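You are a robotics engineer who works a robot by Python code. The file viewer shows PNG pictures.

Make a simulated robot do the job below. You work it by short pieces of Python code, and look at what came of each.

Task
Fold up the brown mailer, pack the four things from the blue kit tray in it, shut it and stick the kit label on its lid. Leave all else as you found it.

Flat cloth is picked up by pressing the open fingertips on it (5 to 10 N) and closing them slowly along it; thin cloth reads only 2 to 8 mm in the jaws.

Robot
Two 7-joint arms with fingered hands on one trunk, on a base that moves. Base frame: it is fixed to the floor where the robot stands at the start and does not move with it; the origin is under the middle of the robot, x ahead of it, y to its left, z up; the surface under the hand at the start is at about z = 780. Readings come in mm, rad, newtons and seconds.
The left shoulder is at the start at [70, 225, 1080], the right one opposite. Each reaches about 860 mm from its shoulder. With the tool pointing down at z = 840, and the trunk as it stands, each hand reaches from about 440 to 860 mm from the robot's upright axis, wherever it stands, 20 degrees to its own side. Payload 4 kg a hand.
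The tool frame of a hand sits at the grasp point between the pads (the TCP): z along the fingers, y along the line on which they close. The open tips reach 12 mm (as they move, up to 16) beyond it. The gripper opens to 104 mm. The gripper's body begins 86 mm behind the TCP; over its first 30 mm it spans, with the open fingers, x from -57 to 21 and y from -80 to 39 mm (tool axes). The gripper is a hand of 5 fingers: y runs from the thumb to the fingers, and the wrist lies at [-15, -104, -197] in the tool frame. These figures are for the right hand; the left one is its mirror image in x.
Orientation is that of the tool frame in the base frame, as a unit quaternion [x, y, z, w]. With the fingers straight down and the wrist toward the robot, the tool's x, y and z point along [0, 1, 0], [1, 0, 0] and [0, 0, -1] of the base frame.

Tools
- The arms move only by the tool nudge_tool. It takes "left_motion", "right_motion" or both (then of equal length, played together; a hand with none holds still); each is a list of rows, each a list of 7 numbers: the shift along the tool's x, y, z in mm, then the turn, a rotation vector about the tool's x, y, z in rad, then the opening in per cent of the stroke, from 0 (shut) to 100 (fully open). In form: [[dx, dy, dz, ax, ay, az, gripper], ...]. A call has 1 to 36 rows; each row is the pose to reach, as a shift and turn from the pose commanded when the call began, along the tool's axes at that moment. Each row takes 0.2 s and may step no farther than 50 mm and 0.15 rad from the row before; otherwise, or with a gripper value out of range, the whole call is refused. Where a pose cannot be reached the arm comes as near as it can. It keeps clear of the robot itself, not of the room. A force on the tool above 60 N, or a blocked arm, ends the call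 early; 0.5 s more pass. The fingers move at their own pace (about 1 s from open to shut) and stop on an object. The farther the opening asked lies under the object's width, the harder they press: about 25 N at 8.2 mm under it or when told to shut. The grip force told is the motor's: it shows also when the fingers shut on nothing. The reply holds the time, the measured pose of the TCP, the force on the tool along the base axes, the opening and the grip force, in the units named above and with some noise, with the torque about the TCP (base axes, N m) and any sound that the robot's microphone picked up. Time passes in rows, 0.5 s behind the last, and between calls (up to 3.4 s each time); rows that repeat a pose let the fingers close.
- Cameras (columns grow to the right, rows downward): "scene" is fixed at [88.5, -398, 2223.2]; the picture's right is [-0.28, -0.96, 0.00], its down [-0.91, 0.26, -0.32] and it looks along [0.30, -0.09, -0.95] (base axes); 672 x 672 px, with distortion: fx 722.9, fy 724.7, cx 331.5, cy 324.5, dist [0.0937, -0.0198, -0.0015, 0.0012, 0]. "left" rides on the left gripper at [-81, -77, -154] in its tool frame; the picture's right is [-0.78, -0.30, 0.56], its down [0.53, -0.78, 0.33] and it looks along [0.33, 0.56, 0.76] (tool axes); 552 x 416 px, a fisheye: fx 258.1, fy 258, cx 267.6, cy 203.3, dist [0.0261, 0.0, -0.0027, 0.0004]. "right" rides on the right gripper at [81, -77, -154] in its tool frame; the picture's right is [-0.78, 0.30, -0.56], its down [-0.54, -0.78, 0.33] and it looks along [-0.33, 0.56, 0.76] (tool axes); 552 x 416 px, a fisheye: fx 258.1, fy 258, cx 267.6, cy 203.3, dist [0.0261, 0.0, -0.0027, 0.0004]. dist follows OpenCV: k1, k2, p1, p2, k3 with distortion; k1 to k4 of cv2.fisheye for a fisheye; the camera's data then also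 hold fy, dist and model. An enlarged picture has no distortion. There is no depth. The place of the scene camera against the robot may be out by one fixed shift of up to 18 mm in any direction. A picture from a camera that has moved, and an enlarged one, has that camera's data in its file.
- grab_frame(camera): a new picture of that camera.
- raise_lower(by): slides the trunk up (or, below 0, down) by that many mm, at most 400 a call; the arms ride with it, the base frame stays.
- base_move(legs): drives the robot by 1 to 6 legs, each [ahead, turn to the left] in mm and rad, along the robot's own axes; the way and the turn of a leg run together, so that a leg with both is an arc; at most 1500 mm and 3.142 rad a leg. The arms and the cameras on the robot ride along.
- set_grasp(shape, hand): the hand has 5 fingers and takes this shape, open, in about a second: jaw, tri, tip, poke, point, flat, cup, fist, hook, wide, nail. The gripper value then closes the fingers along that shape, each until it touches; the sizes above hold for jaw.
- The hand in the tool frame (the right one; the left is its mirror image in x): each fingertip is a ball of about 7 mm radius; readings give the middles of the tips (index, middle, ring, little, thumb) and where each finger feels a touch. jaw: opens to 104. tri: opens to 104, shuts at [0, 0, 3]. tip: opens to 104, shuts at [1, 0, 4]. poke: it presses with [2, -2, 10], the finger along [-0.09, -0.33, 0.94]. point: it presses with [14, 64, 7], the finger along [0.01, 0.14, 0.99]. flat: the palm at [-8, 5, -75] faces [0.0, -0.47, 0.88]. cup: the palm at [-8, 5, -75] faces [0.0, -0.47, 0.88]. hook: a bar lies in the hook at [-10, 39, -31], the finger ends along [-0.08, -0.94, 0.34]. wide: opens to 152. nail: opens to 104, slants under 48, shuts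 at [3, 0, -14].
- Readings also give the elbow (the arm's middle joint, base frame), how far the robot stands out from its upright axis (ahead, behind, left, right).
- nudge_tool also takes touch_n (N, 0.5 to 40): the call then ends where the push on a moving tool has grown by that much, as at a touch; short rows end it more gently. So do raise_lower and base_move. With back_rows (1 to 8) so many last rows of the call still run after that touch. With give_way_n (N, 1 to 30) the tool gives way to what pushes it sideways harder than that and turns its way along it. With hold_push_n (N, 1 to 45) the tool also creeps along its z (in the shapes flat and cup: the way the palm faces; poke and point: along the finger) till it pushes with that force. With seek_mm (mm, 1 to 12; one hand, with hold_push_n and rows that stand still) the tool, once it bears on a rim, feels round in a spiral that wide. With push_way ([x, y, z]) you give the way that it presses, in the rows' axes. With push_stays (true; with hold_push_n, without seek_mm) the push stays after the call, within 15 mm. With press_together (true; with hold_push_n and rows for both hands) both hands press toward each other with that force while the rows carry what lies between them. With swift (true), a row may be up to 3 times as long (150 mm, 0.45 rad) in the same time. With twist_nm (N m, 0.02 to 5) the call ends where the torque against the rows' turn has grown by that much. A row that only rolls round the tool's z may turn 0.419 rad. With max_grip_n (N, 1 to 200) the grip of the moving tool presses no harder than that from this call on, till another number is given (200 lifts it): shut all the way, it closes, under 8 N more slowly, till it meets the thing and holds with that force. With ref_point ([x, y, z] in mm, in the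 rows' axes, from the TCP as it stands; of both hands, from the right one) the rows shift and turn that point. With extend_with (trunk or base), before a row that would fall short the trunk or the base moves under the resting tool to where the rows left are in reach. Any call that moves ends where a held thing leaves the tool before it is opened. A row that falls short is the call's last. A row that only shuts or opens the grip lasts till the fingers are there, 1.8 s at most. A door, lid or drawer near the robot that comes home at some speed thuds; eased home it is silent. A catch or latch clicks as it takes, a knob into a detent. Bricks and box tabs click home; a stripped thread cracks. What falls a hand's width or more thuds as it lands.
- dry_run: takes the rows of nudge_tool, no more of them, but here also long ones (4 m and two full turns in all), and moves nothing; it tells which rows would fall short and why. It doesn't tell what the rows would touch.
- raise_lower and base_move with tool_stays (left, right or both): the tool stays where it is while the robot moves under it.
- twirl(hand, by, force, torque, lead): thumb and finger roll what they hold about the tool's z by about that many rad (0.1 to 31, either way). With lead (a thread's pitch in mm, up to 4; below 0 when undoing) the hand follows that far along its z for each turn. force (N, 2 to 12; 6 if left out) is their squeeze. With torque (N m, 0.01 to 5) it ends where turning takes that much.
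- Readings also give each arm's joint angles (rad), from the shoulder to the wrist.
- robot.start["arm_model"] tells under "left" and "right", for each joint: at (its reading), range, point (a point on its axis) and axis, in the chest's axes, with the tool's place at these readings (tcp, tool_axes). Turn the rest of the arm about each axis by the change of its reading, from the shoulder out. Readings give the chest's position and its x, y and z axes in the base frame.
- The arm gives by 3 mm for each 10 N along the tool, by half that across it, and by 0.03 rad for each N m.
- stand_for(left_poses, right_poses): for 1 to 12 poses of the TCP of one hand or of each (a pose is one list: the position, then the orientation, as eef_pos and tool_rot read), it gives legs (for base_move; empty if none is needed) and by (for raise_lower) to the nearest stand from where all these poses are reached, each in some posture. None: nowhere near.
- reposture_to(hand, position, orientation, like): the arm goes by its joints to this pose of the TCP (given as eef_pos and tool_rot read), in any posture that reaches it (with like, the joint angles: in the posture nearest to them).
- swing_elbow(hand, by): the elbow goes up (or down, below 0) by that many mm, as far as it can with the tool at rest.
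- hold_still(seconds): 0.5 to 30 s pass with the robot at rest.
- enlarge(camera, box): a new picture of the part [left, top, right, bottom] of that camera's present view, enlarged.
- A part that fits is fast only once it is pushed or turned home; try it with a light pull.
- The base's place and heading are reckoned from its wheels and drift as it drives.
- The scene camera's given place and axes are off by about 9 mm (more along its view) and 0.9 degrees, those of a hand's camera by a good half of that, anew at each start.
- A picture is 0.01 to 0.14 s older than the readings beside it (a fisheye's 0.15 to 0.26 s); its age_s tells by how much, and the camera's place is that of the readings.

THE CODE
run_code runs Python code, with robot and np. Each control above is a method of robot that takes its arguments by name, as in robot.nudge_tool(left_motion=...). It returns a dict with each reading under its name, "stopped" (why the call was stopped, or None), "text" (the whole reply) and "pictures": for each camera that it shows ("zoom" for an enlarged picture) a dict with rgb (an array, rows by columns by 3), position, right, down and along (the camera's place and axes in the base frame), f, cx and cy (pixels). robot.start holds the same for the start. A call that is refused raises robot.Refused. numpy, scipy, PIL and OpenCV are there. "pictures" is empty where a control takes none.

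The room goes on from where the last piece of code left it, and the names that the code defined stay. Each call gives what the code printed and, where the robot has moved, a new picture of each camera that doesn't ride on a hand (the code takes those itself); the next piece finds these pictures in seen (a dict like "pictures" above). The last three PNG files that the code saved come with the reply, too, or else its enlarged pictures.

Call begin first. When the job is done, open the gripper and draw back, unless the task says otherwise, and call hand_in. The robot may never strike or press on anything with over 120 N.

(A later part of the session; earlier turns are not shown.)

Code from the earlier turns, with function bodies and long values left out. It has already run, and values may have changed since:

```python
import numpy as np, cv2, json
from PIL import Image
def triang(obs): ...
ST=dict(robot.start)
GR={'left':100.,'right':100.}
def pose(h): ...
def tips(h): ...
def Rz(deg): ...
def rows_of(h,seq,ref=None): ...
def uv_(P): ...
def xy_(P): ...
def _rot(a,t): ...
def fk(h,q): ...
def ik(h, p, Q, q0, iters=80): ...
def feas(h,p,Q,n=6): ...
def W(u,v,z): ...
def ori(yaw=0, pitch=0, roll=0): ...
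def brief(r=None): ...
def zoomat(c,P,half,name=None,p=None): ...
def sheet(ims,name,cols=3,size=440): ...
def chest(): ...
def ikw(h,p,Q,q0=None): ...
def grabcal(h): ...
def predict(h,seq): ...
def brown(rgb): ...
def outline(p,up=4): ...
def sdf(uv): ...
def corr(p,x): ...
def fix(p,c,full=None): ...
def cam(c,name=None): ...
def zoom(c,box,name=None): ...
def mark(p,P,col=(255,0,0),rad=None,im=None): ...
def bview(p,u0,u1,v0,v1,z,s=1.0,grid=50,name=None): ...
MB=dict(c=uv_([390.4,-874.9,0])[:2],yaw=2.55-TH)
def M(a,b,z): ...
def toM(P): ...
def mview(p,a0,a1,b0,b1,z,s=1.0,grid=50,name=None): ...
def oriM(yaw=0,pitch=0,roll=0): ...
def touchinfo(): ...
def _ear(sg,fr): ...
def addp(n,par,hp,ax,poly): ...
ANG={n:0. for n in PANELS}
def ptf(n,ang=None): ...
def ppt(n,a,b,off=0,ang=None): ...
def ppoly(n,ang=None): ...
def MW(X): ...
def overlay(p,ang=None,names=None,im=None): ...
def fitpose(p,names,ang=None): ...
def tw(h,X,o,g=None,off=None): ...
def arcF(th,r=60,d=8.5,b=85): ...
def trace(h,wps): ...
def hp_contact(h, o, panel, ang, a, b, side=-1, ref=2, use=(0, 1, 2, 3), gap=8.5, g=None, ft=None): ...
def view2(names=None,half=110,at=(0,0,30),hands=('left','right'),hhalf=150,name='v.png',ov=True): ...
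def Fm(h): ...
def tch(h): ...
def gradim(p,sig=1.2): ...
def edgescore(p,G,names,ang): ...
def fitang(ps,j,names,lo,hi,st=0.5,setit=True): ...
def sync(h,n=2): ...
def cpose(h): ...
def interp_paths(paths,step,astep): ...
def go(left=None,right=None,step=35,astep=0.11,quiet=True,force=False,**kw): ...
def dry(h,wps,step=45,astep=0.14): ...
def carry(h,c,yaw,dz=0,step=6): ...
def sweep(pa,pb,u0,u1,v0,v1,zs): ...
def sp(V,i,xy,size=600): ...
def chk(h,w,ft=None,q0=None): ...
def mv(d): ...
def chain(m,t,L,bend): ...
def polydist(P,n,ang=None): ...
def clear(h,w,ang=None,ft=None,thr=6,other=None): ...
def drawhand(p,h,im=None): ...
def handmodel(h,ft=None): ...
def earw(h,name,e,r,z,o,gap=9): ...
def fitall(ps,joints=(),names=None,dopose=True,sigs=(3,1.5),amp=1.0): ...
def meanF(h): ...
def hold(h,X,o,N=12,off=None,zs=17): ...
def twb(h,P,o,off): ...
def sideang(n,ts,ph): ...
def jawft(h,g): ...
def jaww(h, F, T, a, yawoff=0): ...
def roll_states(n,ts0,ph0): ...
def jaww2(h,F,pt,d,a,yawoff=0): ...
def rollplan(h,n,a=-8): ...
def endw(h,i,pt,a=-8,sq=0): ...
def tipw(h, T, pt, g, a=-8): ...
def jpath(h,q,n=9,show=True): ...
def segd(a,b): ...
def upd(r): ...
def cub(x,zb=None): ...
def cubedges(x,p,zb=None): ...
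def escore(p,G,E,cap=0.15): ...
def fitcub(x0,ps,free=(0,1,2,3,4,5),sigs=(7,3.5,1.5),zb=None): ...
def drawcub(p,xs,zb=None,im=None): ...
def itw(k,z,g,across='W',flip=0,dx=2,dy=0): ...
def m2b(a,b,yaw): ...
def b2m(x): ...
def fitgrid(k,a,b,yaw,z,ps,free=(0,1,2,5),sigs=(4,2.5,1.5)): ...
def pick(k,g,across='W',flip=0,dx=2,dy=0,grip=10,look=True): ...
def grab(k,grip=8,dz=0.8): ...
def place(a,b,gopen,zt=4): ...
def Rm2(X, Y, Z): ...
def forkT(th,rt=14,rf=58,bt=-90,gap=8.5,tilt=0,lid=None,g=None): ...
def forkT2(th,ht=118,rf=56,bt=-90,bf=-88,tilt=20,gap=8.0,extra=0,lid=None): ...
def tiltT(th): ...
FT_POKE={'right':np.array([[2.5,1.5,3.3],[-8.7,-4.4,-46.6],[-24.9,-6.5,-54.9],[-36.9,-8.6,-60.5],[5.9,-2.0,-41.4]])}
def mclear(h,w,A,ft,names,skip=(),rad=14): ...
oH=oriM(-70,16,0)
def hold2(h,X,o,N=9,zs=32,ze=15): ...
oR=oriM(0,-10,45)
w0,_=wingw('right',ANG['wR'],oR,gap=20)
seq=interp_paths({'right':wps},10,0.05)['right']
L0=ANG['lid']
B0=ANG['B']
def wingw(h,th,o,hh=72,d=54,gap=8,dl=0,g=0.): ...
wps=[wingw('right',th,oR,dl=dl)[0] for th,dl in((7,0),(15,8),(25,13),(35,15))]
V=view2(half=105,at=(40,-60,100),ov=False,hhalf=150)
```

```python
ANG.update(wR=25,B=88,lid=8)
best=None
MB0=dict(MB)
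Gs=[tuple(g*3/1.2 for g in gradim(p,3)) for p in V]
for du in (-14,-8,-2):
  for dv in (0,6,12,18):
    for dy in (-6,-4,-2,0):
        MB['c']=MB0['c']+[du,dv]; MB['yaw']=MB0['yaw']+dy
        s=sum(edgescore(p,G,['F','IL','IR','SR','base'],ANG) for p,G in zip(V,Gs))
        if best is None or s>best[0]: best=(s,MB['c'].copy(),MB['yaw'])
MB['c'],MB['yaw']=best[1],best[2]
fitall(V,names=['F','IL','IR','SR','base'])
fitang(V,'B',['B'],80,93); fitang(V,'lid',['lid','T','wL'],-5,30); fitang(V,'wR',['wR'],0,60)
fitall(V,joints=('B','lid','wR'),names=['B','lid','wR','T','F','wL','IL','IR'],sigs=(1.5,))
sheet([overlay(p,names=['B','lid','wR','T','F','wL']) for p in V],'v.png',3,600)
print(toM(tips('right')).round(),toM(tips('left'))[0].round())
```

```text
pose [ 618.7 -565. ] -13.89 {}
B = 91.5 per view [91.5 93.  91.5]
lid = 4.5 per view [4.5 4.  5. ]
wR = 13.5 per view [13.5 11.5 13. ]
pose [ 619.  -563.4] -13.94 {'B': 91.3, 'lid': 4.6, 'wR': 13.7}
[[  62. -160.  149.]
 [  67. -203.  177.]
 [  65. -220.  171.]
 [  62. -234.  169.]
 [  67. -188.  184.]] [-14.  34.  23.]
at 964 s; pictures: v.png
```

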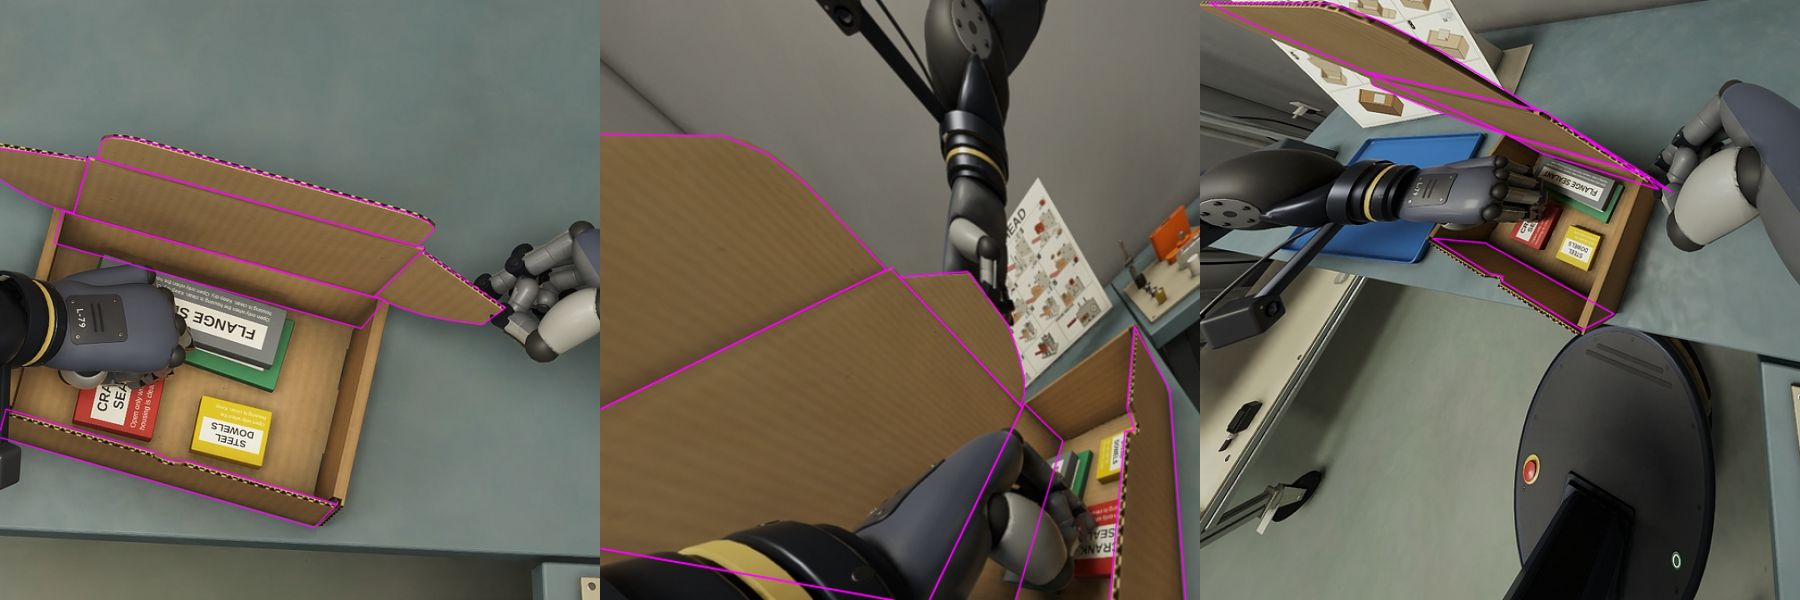

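```python
p0,q0=cpose('right'); go(right=[(p0+mv([22,-8,0]),q0,0.),(p0+mv([40,-45,0]),q0,0.)],step=8)
p0,q0=cpose('left'); go(left=[(p0+[0,0,15],q0,0.)],step=5); go(left=[(p0+[0,0,110],q0,0.)],step=20)
go(left=[(MW((-32,20,135)),oriM(-90,0,0),0.)],step=20)
upd(robot.set_grasp(shape='jaw',hand='left')); GR['left']=100.
V=view2(half=105,at=(40,-30,80),ov=False,hhalf=170)
def refit(V,joints=('F','B','lid','wL','wR','T')):
    fitall(V,names=['F','IL','IR','SR','base'])
    fitang(V,'B',['B'],80,93); fitang(V,'lid',['lid'],ANG['lid']-12,ANG['lid']+12)
    for j in ('wL','wR','T'):
        if j in joints: fitang(V,j,[j],ANG[j]-20,ANG[j]+20,st=1)
    fitall(V,joints=joints,names=['B','lid','wR','T','F','wL','IL','IR'],sigs=(1.5,))
    sheet([overlay(p,names=['B','lid','wR','T','F','wL']) for p in V],'v.png',3,600)
refit(V)
for k,a,b,y,z in (('yellow',-29,-44,92,795.5),('red',-24,39,2,797)): fitgrid(k,a,b,y,z,V[:2],free=(0,1,2),sigs=(2.5,1.5))
```

```text
pose [ 619.2 -562.9] -13.75 {}
B = 89.5 per view [91.5 88.  93. ]
lid = 3.566173090631196 per view [-7.43  4.57  3.07]
wL = 1.142376627550025 per view [ 1.14  1.14 -0.86]
wR = 4.703848112675091 per view [4.7 4.7 2.7]
T = -2.6507163642575016 per view [ -3.65   1.35 -18.65]
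pose [ 619.5 -562. ] -13.75 {'F': 91.4, 'B': 89.5, 'lid': 3.7, 'wL': 1.7, 'wR': 4.7, 'T': -3.1}
yellow [-29.  -43.6  15.2  91.9]
red [-23.7  40.5  16.7   2.4]
at 972 s; pictures: scene, v.png
```

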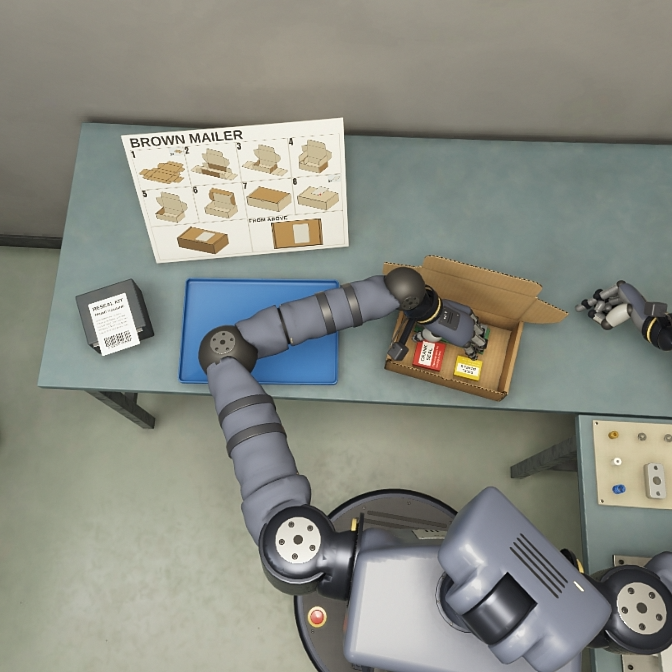

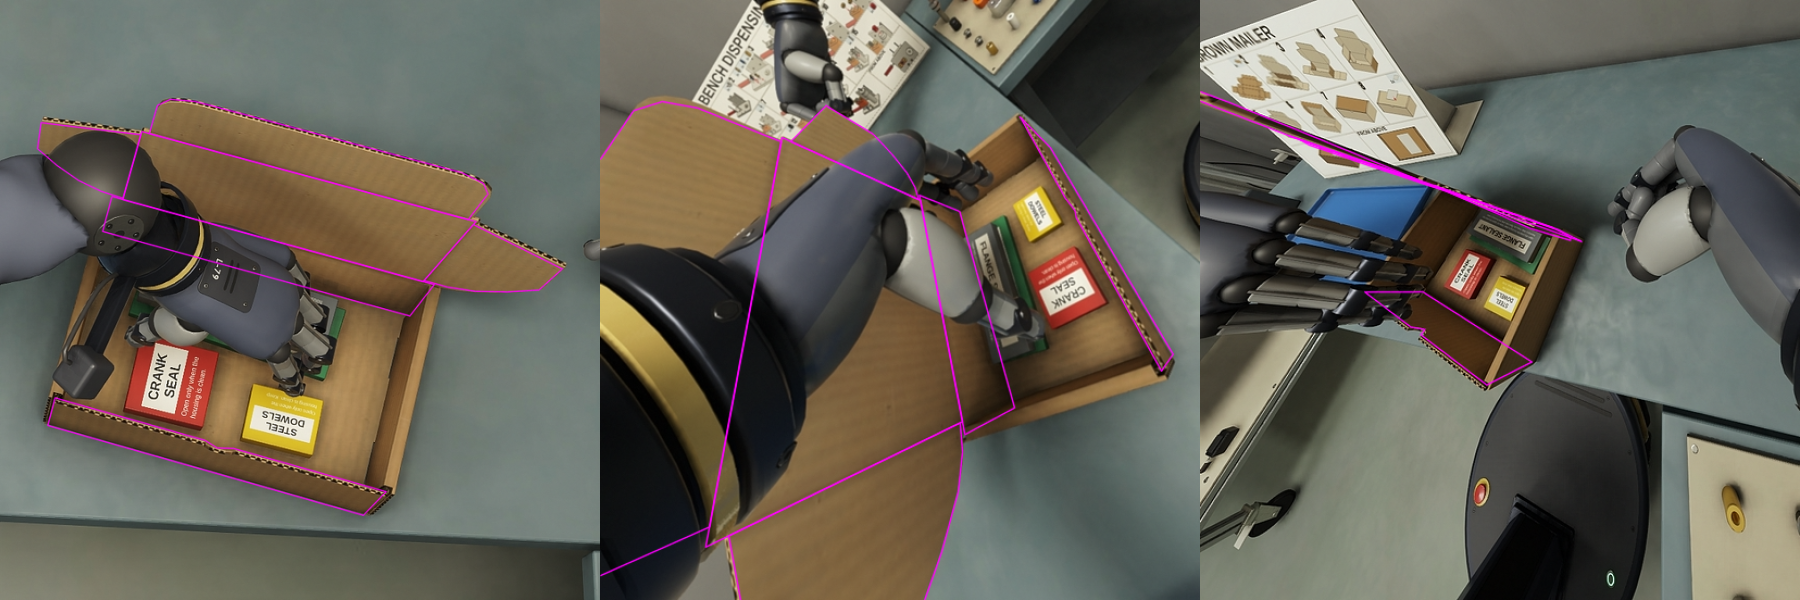

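```python
L0=2.5; B0=89.3; ANG.update(lid=L0,B=B0,T=0)
def wingw(h,th,o,hh=72,d=53,gap=8,dl=0,g=0.):
    n='wR' if h=='right' else 'wL'; s=-1 if h=='right' else 1
    A=dict(ANG); A[n]=th; db=max(0,min(dl,91.3-B0)); A['B']=B0+db; A['lid']=L0+dl-db
    X=ppt(n,153+hh,s*(109.5+d),-gap,A)
    return (MW(X)-o.apply(FT_POKE[h][0]),o,g),A
oR=oriM(20,-3,55)
oP=oriM(-90,-0.8,0); wP=(MW((-33,-2,27)),oP,68.)
print(clear('left',wP,ang={'lid':14,'wR':100},ft=jawft('left',68),thr=12))
for th,dl in ((5,0),(25,8),(60,8),(100,0)):
    w,A=wingw('right',th,oR,dl=dl); print(th,clear('right',w,ang=A,ft=FT_POKE['right'],other=wP,thr=8),ikw('right',w[0],w[1])[:2])
w0,_=wingw('right',5,oR,gap=20)
go(right=[(w0[0]+mv([0,-40,0]),oR,0.),w0],step=15)
go(left=[(MW((-33,-2,110)),oP,68.),(MW((-33,-2,38)),oP,68.)],step=15)
def press(h,N,zmin,step=2):
    p0,q0=cpose(h); r=go(**{h:[(np.r_[p0[:2],780.3+zmin],q0,GR[h])]},step=step,touch_n=3)
    for k in range(5):
        F=meanF(h)
        if F[2]>N-1.5: break
        p0,q0=cpose(h); r=go(**{h:[(p0-[0,0,min(3,(N-F[2])*0.38)],q0,GR[h])]},step=2)
    print('press',h,toM(tips(h)).round().tolist(),meanF(h),tch(h))
press('left',14,18)
```

```text
{}
5 {'wR:i2': -1} (array([ 1.18,  1.04, -1.47,  1.56,  2.35, -0.57,  0.04]), np.float64(0.000884116478119596))
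25 {'wR:i2': -1} (array([ 1.17,  1.1 , -1.5 ,  1.69,  2.32, -0.49,  0.07]), np.float64(0.00030175912030913746))
60 {'wR:i2': -1} (array([ 1.18,  1.12, -1.55,  1.8 ,  2.23, -0.4 ,  0.17]), np.float64(0.00010046181412631741))
100 {'wR:i2': -1, 'wR:i1': 3} (array([ 1.25,  1.05, -1.62,  1.83,  2.08, -0.34,  0.36]), np.float64(0.00017690379525363913))
STOPPED: stopped in row 8 (left hand): the force on the tool changed by as much as was asked; the commanded pose now li
press left [[-40.0, -47.0, 23.0], [-23.0, -47.0, 23.0], [-7.0, -48.0, 27.0], [9.0, -48.0, 40.0], [-34.0, 39.0, 24.0]] [-1.5  1.2 12. ]  [-, [8.1, 42.2, 12.4], -, -, [-4.5, -48.2, 11.3]]
at 984 s; pictures: scene
```

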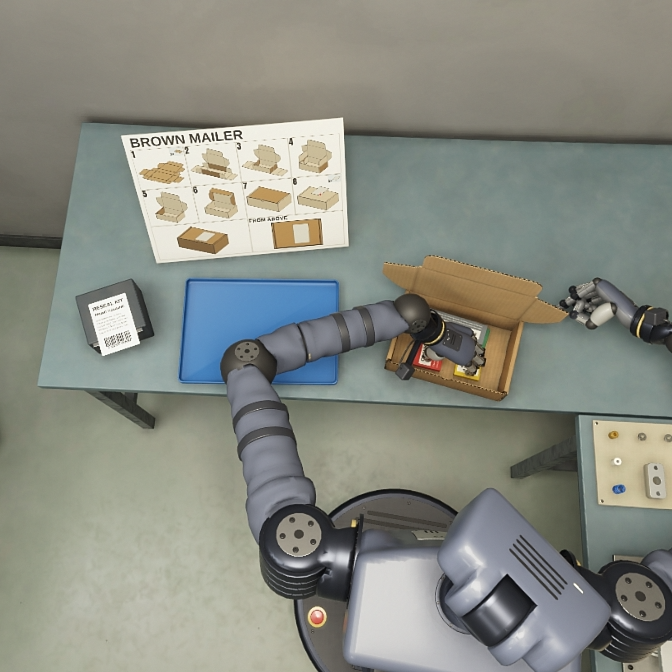

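```python
wps=[wingw('right',th,oR,dl=dl)[0] for th,dl in((5,0),(15,5),(25,8),(35,8),(45,8))]
r=go(right=wps,step=5)
print(meanF('right'),meanF('left'),tch('right'),toM(tips('right'))[0])
V=view2(half=105,at=(40,-60,100),ov=False,hhalf=150)
ANG.update(wR=42,B=91,lid=8); refit(V,joints=('B','lid','wR'))
```

```text
[ 2.7 -0.7  0. ] [-0.7  1.5 12.3]  [[5.3, 0.1, 9.7], -, -, -, -] [  29.21 -155.73  145.4 ]
pose [ 619.7 -561.4] -13.6 {}
B = 91.0 per view [91.5 89.5 80. ]
lid = 12.5 per view [ 7. 13. 11.]
wR = 43.0 per view [43. 48. 41.]
pose [ 620.3 -561.8] -13.88 {'B': 91.8, 'lid': 10.4, 'wR': 44.6}
at 988 s; pictures: scene, v.png
```

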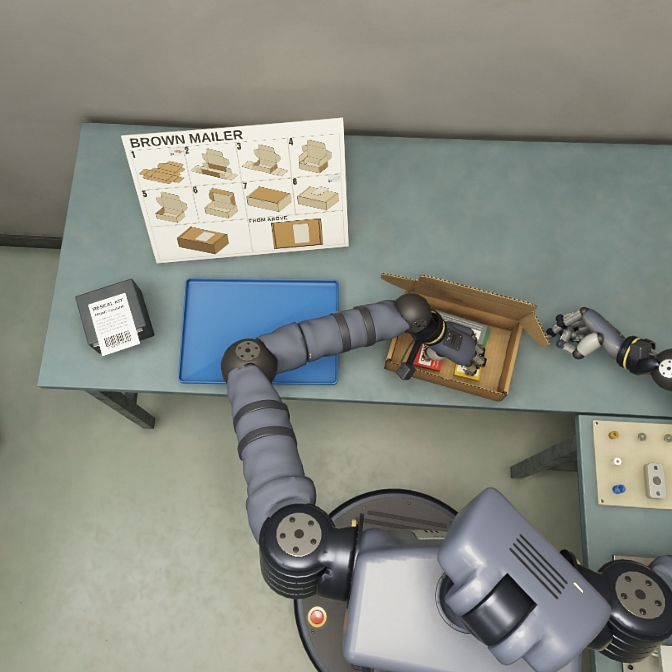

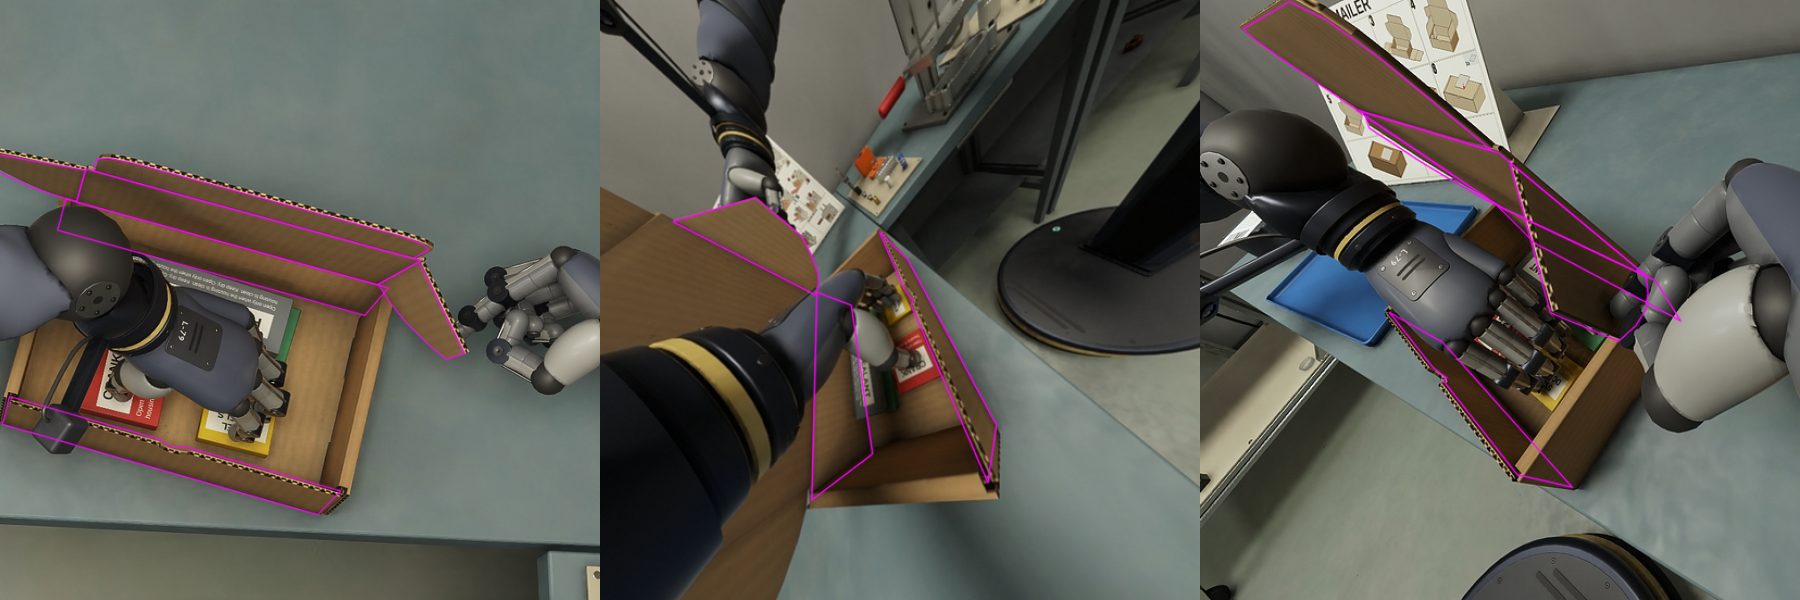

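```python
wps=[wingw('right',th,oR,dl=dl)[0] for th,dl in((55,9),(65,8),(75,7),(85,5),(93,4),(100,3))]
r=go(right=wps,step=5)
print(meanF('right'),meanF('left'),tch('right'),toM(tips('right'))[0])
V=view2(half=105,at=(40,-60,100),ov=False,hhalf=150)
ANG.update(wR=98,B=90,lid=5); refit(V,joints=('B','lid','wR'))
Image.open('v.png').save('v0.png')
wps=[wingw('right',th,oR,dl=dl)[0] for th,dl in((85,3),(70,2),(55,1),(40,0))]
r=go(right=wps,step=6)
V=view2(half=105,at=(40,-60,100),ov=False,hhalf=150)
ANG.update(wR=65,B=90,lid=4); refit(V,joints=('B','lid','wR'))
```

```text
[-0.  -1.3  0.5] [-1.   1.1 13.4]  [[5.5, -4.7, 7.4], -, -, -, -] [  11.65 -113.92  148.98]
pose [ 618.8 -562.9] -13.74 {}
B = 91.0 per view [91.  89.5 90.5]
lid = 2.5 per view [-7.   2.5  2.5]
wR = 97.0 per view [ 97.  94. 100.]
pose [ 618.7 -563. ] -13.85 {'B': 91.1, 'lid': 2.6, 'wR': 97.8}
pose [ 619.1 -562.9] -13.71 {}
B = 91.0 per view [91.  80.5 91.5]
lid = 1.0 per view [1.  3.5 1. ]
wR = 65.0 per view [65. 54. 68.]
pose [ 618.9 -563.2] -13.73 {'B': 91.1, 'lid': 0.8, 'wR': 65.1}
at 996 s; pictures: scene, v0.png, v.png
```

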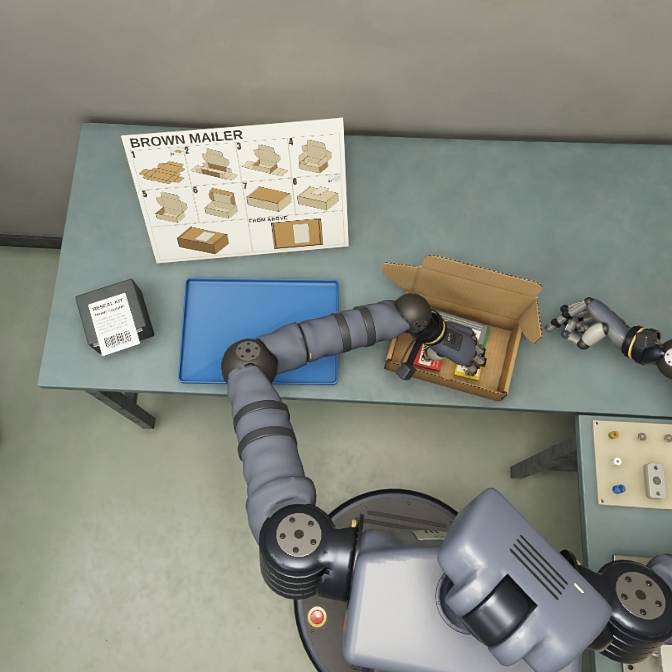

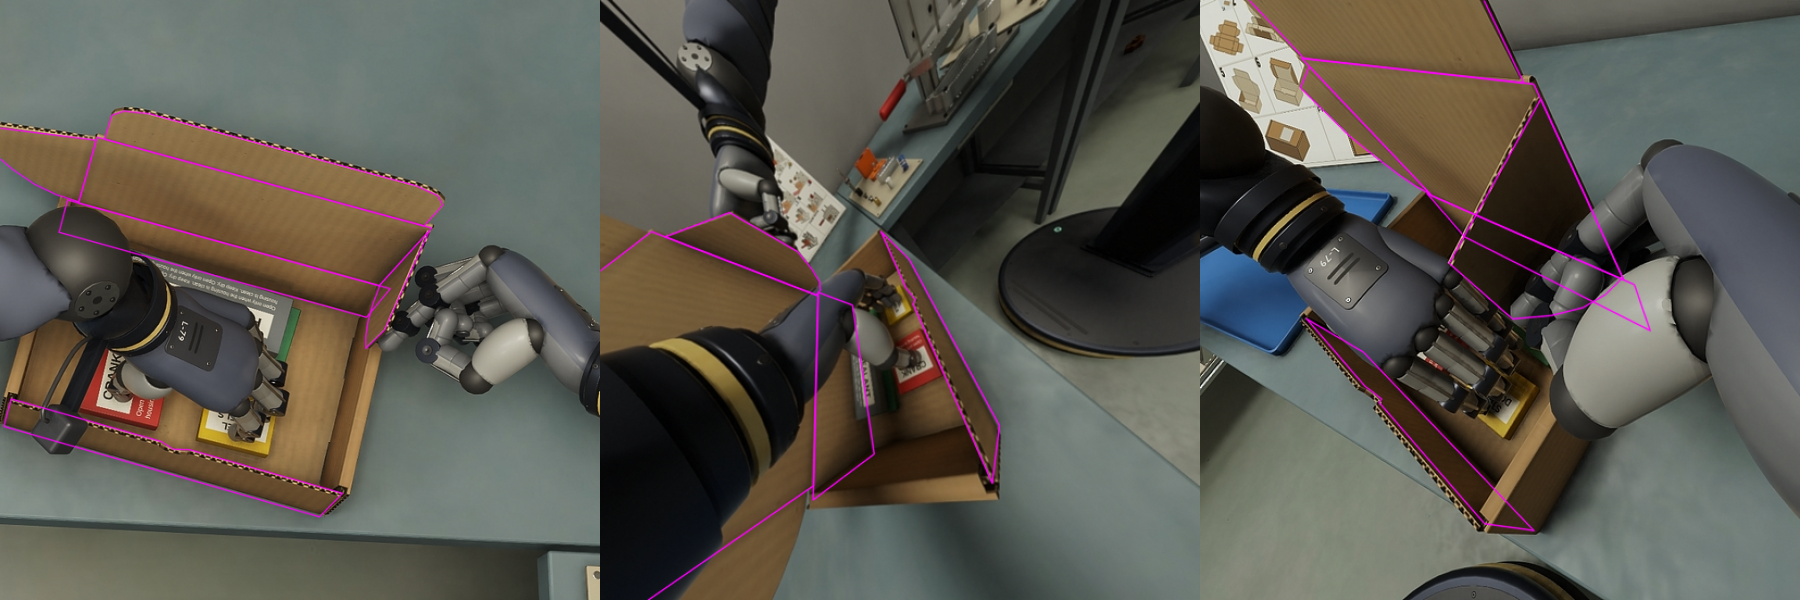

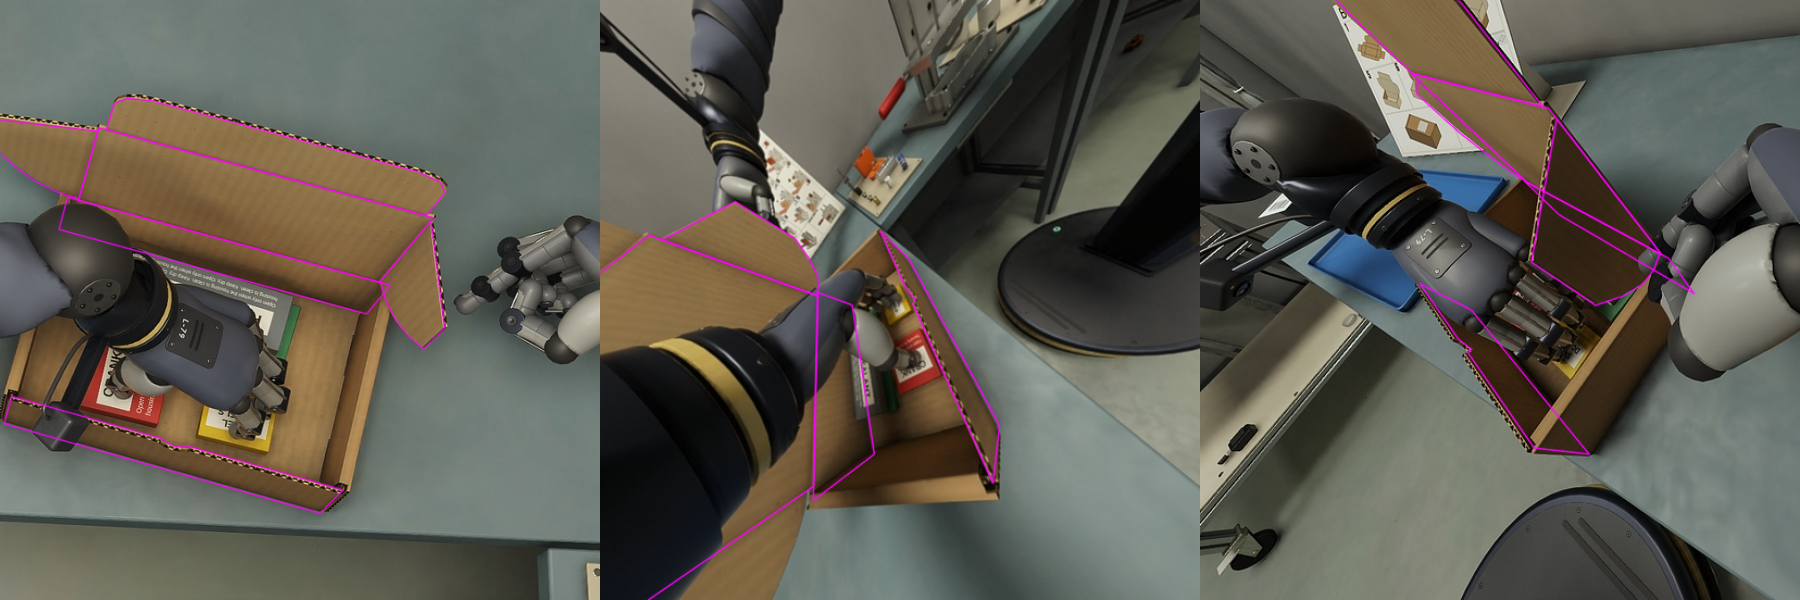

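```python
L0=1.0; B0=91.0
p0,q0=cpose('right'); go(right=[(p0+mv([-10,-70,10]),q0,0.)],step=15)
p0,q0=cpose('left'); go(left=[(p0+[0,0,15],q0,68.)],step=5); go(left=[(p0+mv([-5,0,105]),q0,68.)],step=20)
go(left=[(MW((-35,235,140)),oriM(-80,5,0),68.)],step=25)
upd(robot.set_grasp(shape='poke',hand='left')); GR['left']=0.
upd(robot.set_grasp(shape='jaw',hand='right')); GR['right']=100.
far=(MW((0,400,300)),oriM(0,0,0))
for yaw in (90,80,72,65):
  for a in (-36,-30):
    for b in (0,8):
        w=(MW((a,b,27)),oriM(yaw,0.8,0),64.); ft=jawft('right',64)
        print(yaw,a,b,clear('right',w,ang={'lid':11},ft=ft,thr=12,other=far),toM(w[0]+w[1].apply(ft[[0,1,4]]))[:,:2].round().tolist())
```

```text
PLAN WARN right ik err 0.001 col dist 133 [ 1.05  1.24 -1.34  1.67  2.41 -0.64 -0.06]
Traceback (most recent call last):
  File "code158", line 2, in <module>
    p0,q0=cpose('right'); go(right=[(p0+mv([-10,-70,10]),q0,0.)],step=15)
                          ~~^^^^^^^^^^^^^^^^^^^^^^^^^^^^^^^^^^^^^^^^^^^^^
  File "code41", line 37, in go
    if not force: raise RuntimeError('plan')
                  ^^^^^^^^^^^^^^^^^^^^^^^^^^
RuntimeError: plan
at 996 s; pictures: none, as the robot has not moved
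```

```python
wps=[(MW((45,-195,152)),oriM(35,0,42),0.),(MW((20,-225,165)),oriM(80,5,0),0.)]
seq=interp_paths({'right':wps},10,0.05)['right']
print(min(mclear('right',w,ANG,FT_POKE['right'],('wR','lid','T','SR')) for w in seq[::2]), predict('right',seq)[:3], ST['right_elbow'], uv_(ST['right_elbow']))
go(right=wps,step=20)
p0,q0=cpose('left'); go(left=[(p0+[0,0,15],q0,68.)],step=5); go(left=[(p0+mv([-5,0,105]),q0,68.)],step=20)
go(left=[(MW((-35,235,140)),oriM(-80,5,0),68.)],step=25)
upd(robot.set_grasp(shape='poke',hand='left')); GR['left']=0.
upd(robot.set_grasp(shape='jaw',hand='right')); GR['right']=100.
far=(MW((0,400,300)),oriM(0,0,0))
for yaw in (90,80,72,65):
  for a in (-36,-30):
    for b in (0,8):
        w=(MW((a,b,27)),oriM(yaw,0.8,0),64.); ft=jawft('right',64)
        print(yaw,a,b,clear('right',w,ang={'lid':11},ft=ft,thr=12,other=far),toM(w[0]+w[1].apply(ft[[0,1,4]]))[:,:2].round().tolist())
```

```text
(25.8, 'wR:i2') (np.float64(0.00053279275407194), np.float64(173.82170379070172), array([ 1.29,  1.13, -1.36,  1.79,  1.94, -0.99, -0.78])) [-64.9, -1069.7, 1110.1] [  277.87 -1035.01  1110.1 ]
90 -36 0 {'wR:wrist': 4} [[-42.0, 40.0], [-25.0, 40.0], [-36.0, -41.0]]
90 -36 8 {'wR:wrist': 8} [[-42.0, 48.0], [-25.0, 48.0], [-36.0, -33.0]]
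90 -30 0 {'wR:wrist': 0} [[-36.0, 40.0], [-19.0, 40.0], [-30.0, -41.0]]
90 -30 8 {'wR:wrist': 4} [[-36.0, 48.0], [-19.0, 48.0], [-30.0, -33.0]]
80 -36 0 {} [[-35.0, 41.0], [-18.0, 38.0], [-43.0, -41.0]]
80 -36 8 {} [[-35.0, 49.0], [-18.0, 46.0], [-43.0, -33.0]]
80 -30 0 {'wR:wrist': 11} [[-29.0, 41.0], [-12.0, 38.0], [-37.0, -41.0]]
80 -30 8 {} [[-29.0, 49.0], [-12.0, 46.0], [-37.0, -33.0]]
72 -36 0 {} [[-29.0, 40.0], [-13.0, 35.0], [-49.0, -39.0]]
72 -36 8 {} [[-29.0, 48.0], [-13.0, 43.0], [-49.0, -31.0]]
72 -30 0 {} [[-23.0, 40.0], [-7.0, 35.0], [-43.0, -39.0]]
72 -30 8 {} [[-23.0, 48.0], [-7.0, 43.0], [-43.0, -31.0]]
65 -36 0 {'F:t0': 11, 'F:t1': 12} [[-24.0, 39.0], [-9.0, 32.0], [-53.0, -37.0]]
65 -36 8 {'F:t0': 11, 'F:t1': 12} [[-24.0, 47.0], [-9.0, 40.0], [-53.0, -29.0]]
65 -30 0 {} [[-18.0, 39.0], [-3.0, 32.0], [-47.0, -37.0]]
65 -30 8 {} [[-18.0, 47.0], [-3.0, 40.0], [-47.0, -29.0]]
at 1007 s; pictures: scene
```

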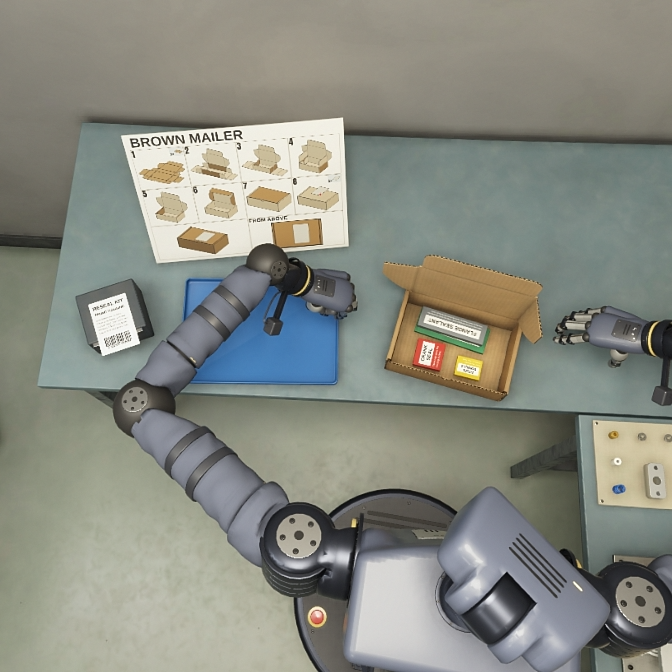

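```python
def pathclear(h,wps,ft,A=None,names=('wR','wL','lid','T','SR','SL','F','IR','IL','B')):
    seq=interp_paths({h:wps},10,0.05)[h]
    return min(mclear(h,w,A or ANG,ft if ft is not None else jawft(h,w[2]),names) for w in seq[::2]), predict(h,seq)[:3]
oL=oriM(-20,-3,-55); oP=oriM(78,1.8,0)
w0,_=wingw('left',2,oL,gap=20)
wl=[(MW((60,255,150)),oriM(-60,0,-20),0.),(w0[0]+mv([8,55,0]),oL,0.),w0]
wr=[(MW((-60,-220,165)),oP,64.),(MW((-60,-5,135)),oP,64.),(MW((-30,0,112)),oP,64.),(MW((-30,0,38)),oP,64.)]
print(pathclear('left',wl,FT_POKE['left'])); print(pathclear('right',wr,None))
trace('left',wl)
for th,dl in ((5,0),(25,8),(60,8),(100,0)):
    w,A=wingw('left',th,oL,dl=dl); print(th,clear('left',w,ang=A,ft=FT_POKE['left'],other=wr[-1],thr=8),ikw('left',w[0],w[1])[:2])
```

```text
((11.3, 'wL:i2'), (np.float64(0.001996021251856128), 1000000000.0, array([ 1.18,  0.72, -1.3 ,  1.06,  2.36, -1.02, -0.19])))
((13.8, 'wR:l1'), (np.float64(0.0011800698235748064), np.float64(138.8846076931798), array([ 1.18,  0.57, -1.59,  1.77,  1.21, -0.74, -0.02])))
[ 665. -327.  923.] [ 1.26  0.99 -1.32  1.49  2.06 -1.22 -1.05] 0.0 [ 428.  -48. 1120.] [ 695. -207. 1109.]
[ 689. -328.  925.] [ 1.29  0.9  -1.33  1.34  2.08 -1.28 -0.98] 0.0 [ 448.  -68. 1120.] [ 726. -208. 1110.]
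[ 713. -329.  928.] [ 1.32  0.81 -1.34  1.16  2.1  -1.34 -0.93] 0.0 [ 468.  -92. 1121.] [ 756. -207. 1111.]
[ 738. -330.  930.] [ 1.36  0.71 -1.36  0.95  2.11 -1.41 -0.9 ] 0.0 [ 488. -120. 1124.] [ 787. -207. 1111.]
[ 742. -336.  930.] [ 1.34  0.69 -1.34  0.89  2.16 -1.41 -0.83] 0.002 [ 491. -126. 1120.] [ 792. -199. 1101.]
[ 747. -341.  930.] [ 1.32  0.68 -1.33  0.85  2.2  -1.39 -0.75] 0.0 [ 492. -129. 1114.] [ 795. -193. 1090.]
[ 751. -347.  930.] [ 1.3   0.67 -1.31  0.81  2.24 -1.37 -0.67] 0.0 [ 492. -132. 1109.] [ 796. -187. 1079.]
[ 756. -353.  929.] [ 1.28  0.67 -1.3   0.8   2.29 -1.34 -0.59] 0.0 [ 490. -132. 1103.] [ 795. -182. 1068.]
[ 760. -359.  929.] [ 1.25  0.67 -1.29  0.8   2.33 -1.3  -0.5 ] 0.0 [ 488. -130. 1097.] [ 792. -178. 1057.]
[ 765. -365.  929.] [ 1.23  0.68 -1.28  0.81  2.36 -1.24 -0.4 ] 0.0 [ 484. -127. 1091.] [ 788. -175. 1046.]
[ 769. -371.  929.] [ 1.2   0.7  -1.27  0.84  2.4  -1.18 -0.3 ] 0.0 [ 479. -122. 1085.] [ 781. -174. 1035.]
[ 759. -397.  929.] [ 1.19  0.72 -1.28  0.96  2.38 -1.09 -0.24] 0.0 [ 475. -117. 1083.] [ 771. -200. 1035.]
[ 748. -422.  929.] [ 1.18  0.72 -1.3   1.06  2.36 -1.02 -0.19] 0.0 [ 474. -115. 1081.] [ 761. -226. 1035.]
5 {'wL:i2': 0} (array([ 1.19,  0.78, -1.35,  1.15,  2.4 , -0.97, -0.18]), np.float64(0.00011183636491377904))
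25 {'wL:i2': 0} (array([ 1.16,  0.86, -1.36,  1.3 ,  2.4 , -0.9 , -0.16]), np.float64(0.00016533901402473759))
60 {'wL:i2': 0} (array([ 1.13,  0.92, -1.38,  1.45,  2.37, -0.81, -0.11]), np.float64(0.0003434843753117338))
100 {'wL:i2': 0, 'wL:i1': 3} (array([ 1.15,  0.89, -1.4 ,  1.52,  2.31, -0.73, -0.01]), np.float64(0.000987783866639148))
at 1007 s; pictures: none, as the robot has not moved
```

```python
wr=[(MW((5,-212,165)),oriM(85,3,0),30.),(MW((-48,-170,150)),oriM(88,2,0),30.),(MW((-55,-5,130)),oP,64.),(MW((-30,0,112)),oP,64.),(MW((-30,0,38)),oP,64.)]
c=pathclear('right',wr,None); print(c)
assert c[0][0]>4 and c[1][1]>145
go(left=wl,step=25)
go(right=wr[:4],step=25); go(right=wr[4:],step=15)
press('right',14,18)
V=view2(half=105,at=(40,60,100),ov=False,hhalf=150); refit(V,joints=('B','lid','wL'))
print(toM(tips('left'))[0])
```

```text
((4.9, 'wR:l1'), (np.float64(0.001372258649782882), np.float64(179.45097723126548), array([ 1.19,  0.57, -1.6 ,  1.77,  1.22, -0.73, -0.01])))
STOPPED: stopped in row 9 (right hand): the force on the tool changed by as much as was asked; the commanded pose now l
press right [[-29.0, 41.0, 25.0], [-11.0, 39.0, 24.0], [5.0, 35.0, 29.0], [19.0, 34.0, 41.0], [-38.0, -40.0, 23.0]] [ 0.1 -1.2 14.6]  [-, [-7.7, 40.1, 11.9], -, -, [4.0, -47.1, 11.6]]
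pose [ 620.  -561.8] -13.64 {}
B = 91.5 per view [91.5 93.  92.5]
lid = 2.752708827999559 per view [-11.25   2.75   2.25]
wL = -2.2798427722677346 per view [-3.28 -2.28 -3.28]
pose [ 619.6 -562.3] -13.44 {'B': 91.8, 'lid': 2.3, 'wL': -3.0}
[ 91.49 164.73 152.6 ]
at 1025 s; pictures: scene, v.png
```

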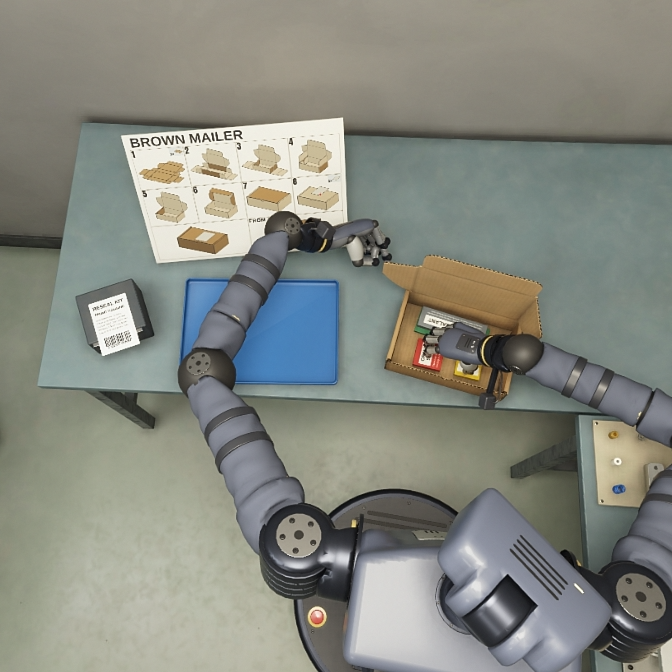

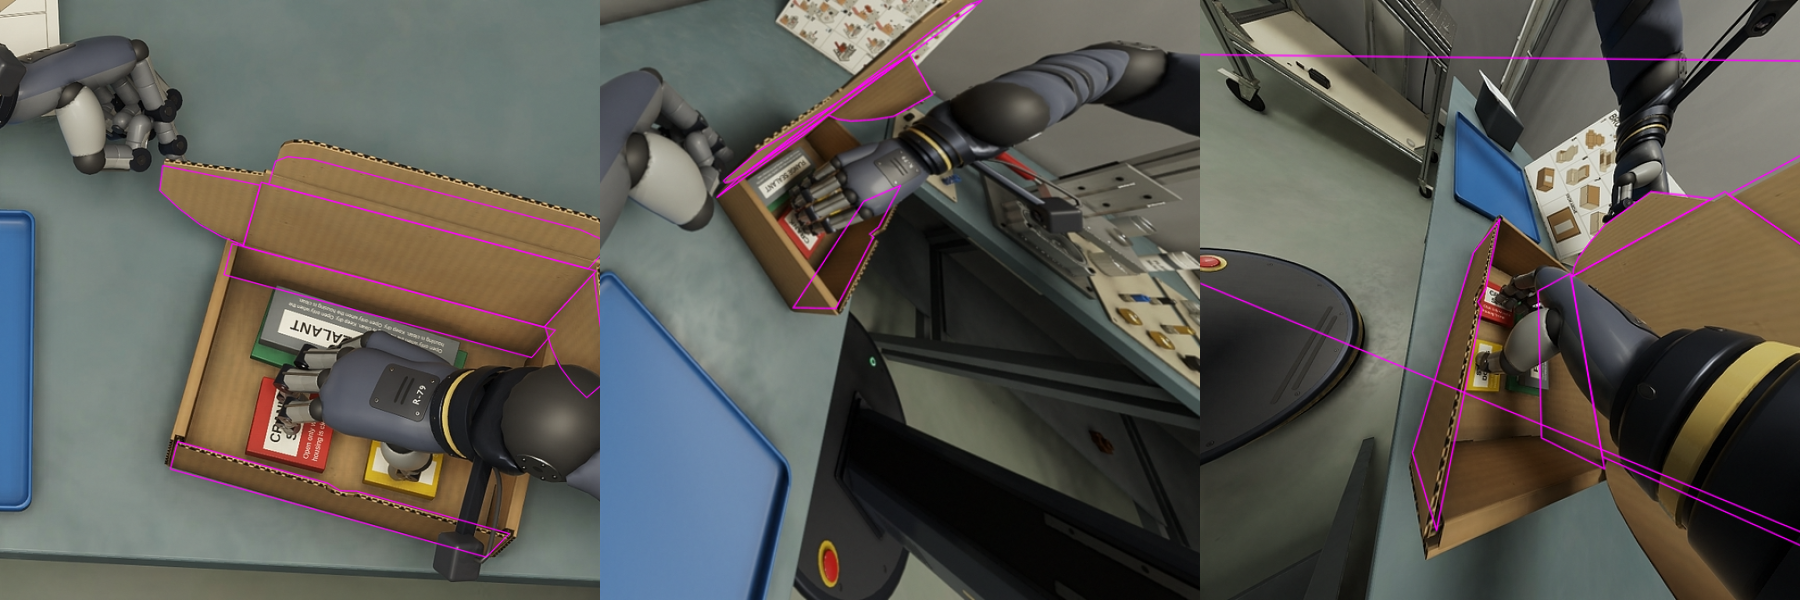

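```python
ANG.update(B=91,lid=1,wL=1)
wps=[wingw('left',th,oL,dl=dl)[0] for th,dl in((2,0),(15,5),(25,8),(35,9),(45,9))]
r=go(left=wps,step=5)
print(meanF('left'),meanF('right'),tch('left'),toM(tips('left'))[0])
V=view2(half=105,at=(40,60,100),ov=False,hhalf=150)
ANG.update(wL=44,B=91.5,lid=10); refit(V[:2],joints=('B','lid','wL'))
if abs(ANG['wL']-45)<10 and abs(MB['yaw']+13.6)<1.5:
    wps=[wingw('left',th,oL,dl=dl)[0] for th,dl in((55,9),(65,8),(75,7),(85,5),(93,3),(102,2))]
    r=go(left=wps,step=5)
    print(meanF('left'),meanF('right'),tch('left'),toM(tips('left'))[0])
    V=view2(half=105,at=(40,60,100),ov=False,hhalf=150)
    ANG.update(wL=100,B=91,lid=2); refit(V[:2],joints=('B','lid','wL'))
    Image.open('v.png').save('v0.png')
    r=go(left=[wingw('left',th,oL,dl=dl)[0] for th,dl in((85,2),(70,1),(55,0),(40,0))],step=6)
    V=view2(half=105,at=(40,60,100),ov=False,hhalf=150)
    ANG.update(wL=66,B=91,lid=1); refit(V[:2],joints=('B','lid','wL'))
```

```text
[2.1 0.2 0.7] [-1.4 -2.2 14.9]  [[-4.2, -2.9, 6.7], -, -, -, -] [ 29.85 155.45 142.5 ]
pose [ 618.3 -560.6] -13.21 {}
B = 90.5 per view [90.5 92. ]
lid = 12.0 per view [ 8. 12.]
wL = 40.0 per view [40. 42.]
pose [ 618.1 -561.9] -13.3 {'B': 90.5, 'lid': 12.1, 'wL': 40.5}
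[0.5 1.6 0.7] [-1.4 -1.1 14.2]  [[-3.7, 7.7, 11.9], -, -, -, -] [ 17.58 107.94 145.72]
pose [ 618.6 -560.8] -13.06 {}
B = 91.0 per view [91. 92.]
lid = 4.0 per view [-6.  4.]
wL = 100.0 per view [100. 106.]
pose [ 618.5 -561.2] -13.37 {'B': 91.1, 'lid': 3.8, 'wL': 101.9}
pose [ 618.7 -560.8] -13.24 {}
B = 91.5 per view [91.  92.5]
lid = 0.0 per view [-11.  -1.]
wL = 69.0 per view [68. 69.]
pose [ 618.8 -560.8] -13.27 {'B': 91.5, 'lid': 0.0, 'wL': 68.8}
at 1037 s; pictures: scene, v0.png, v.png
```

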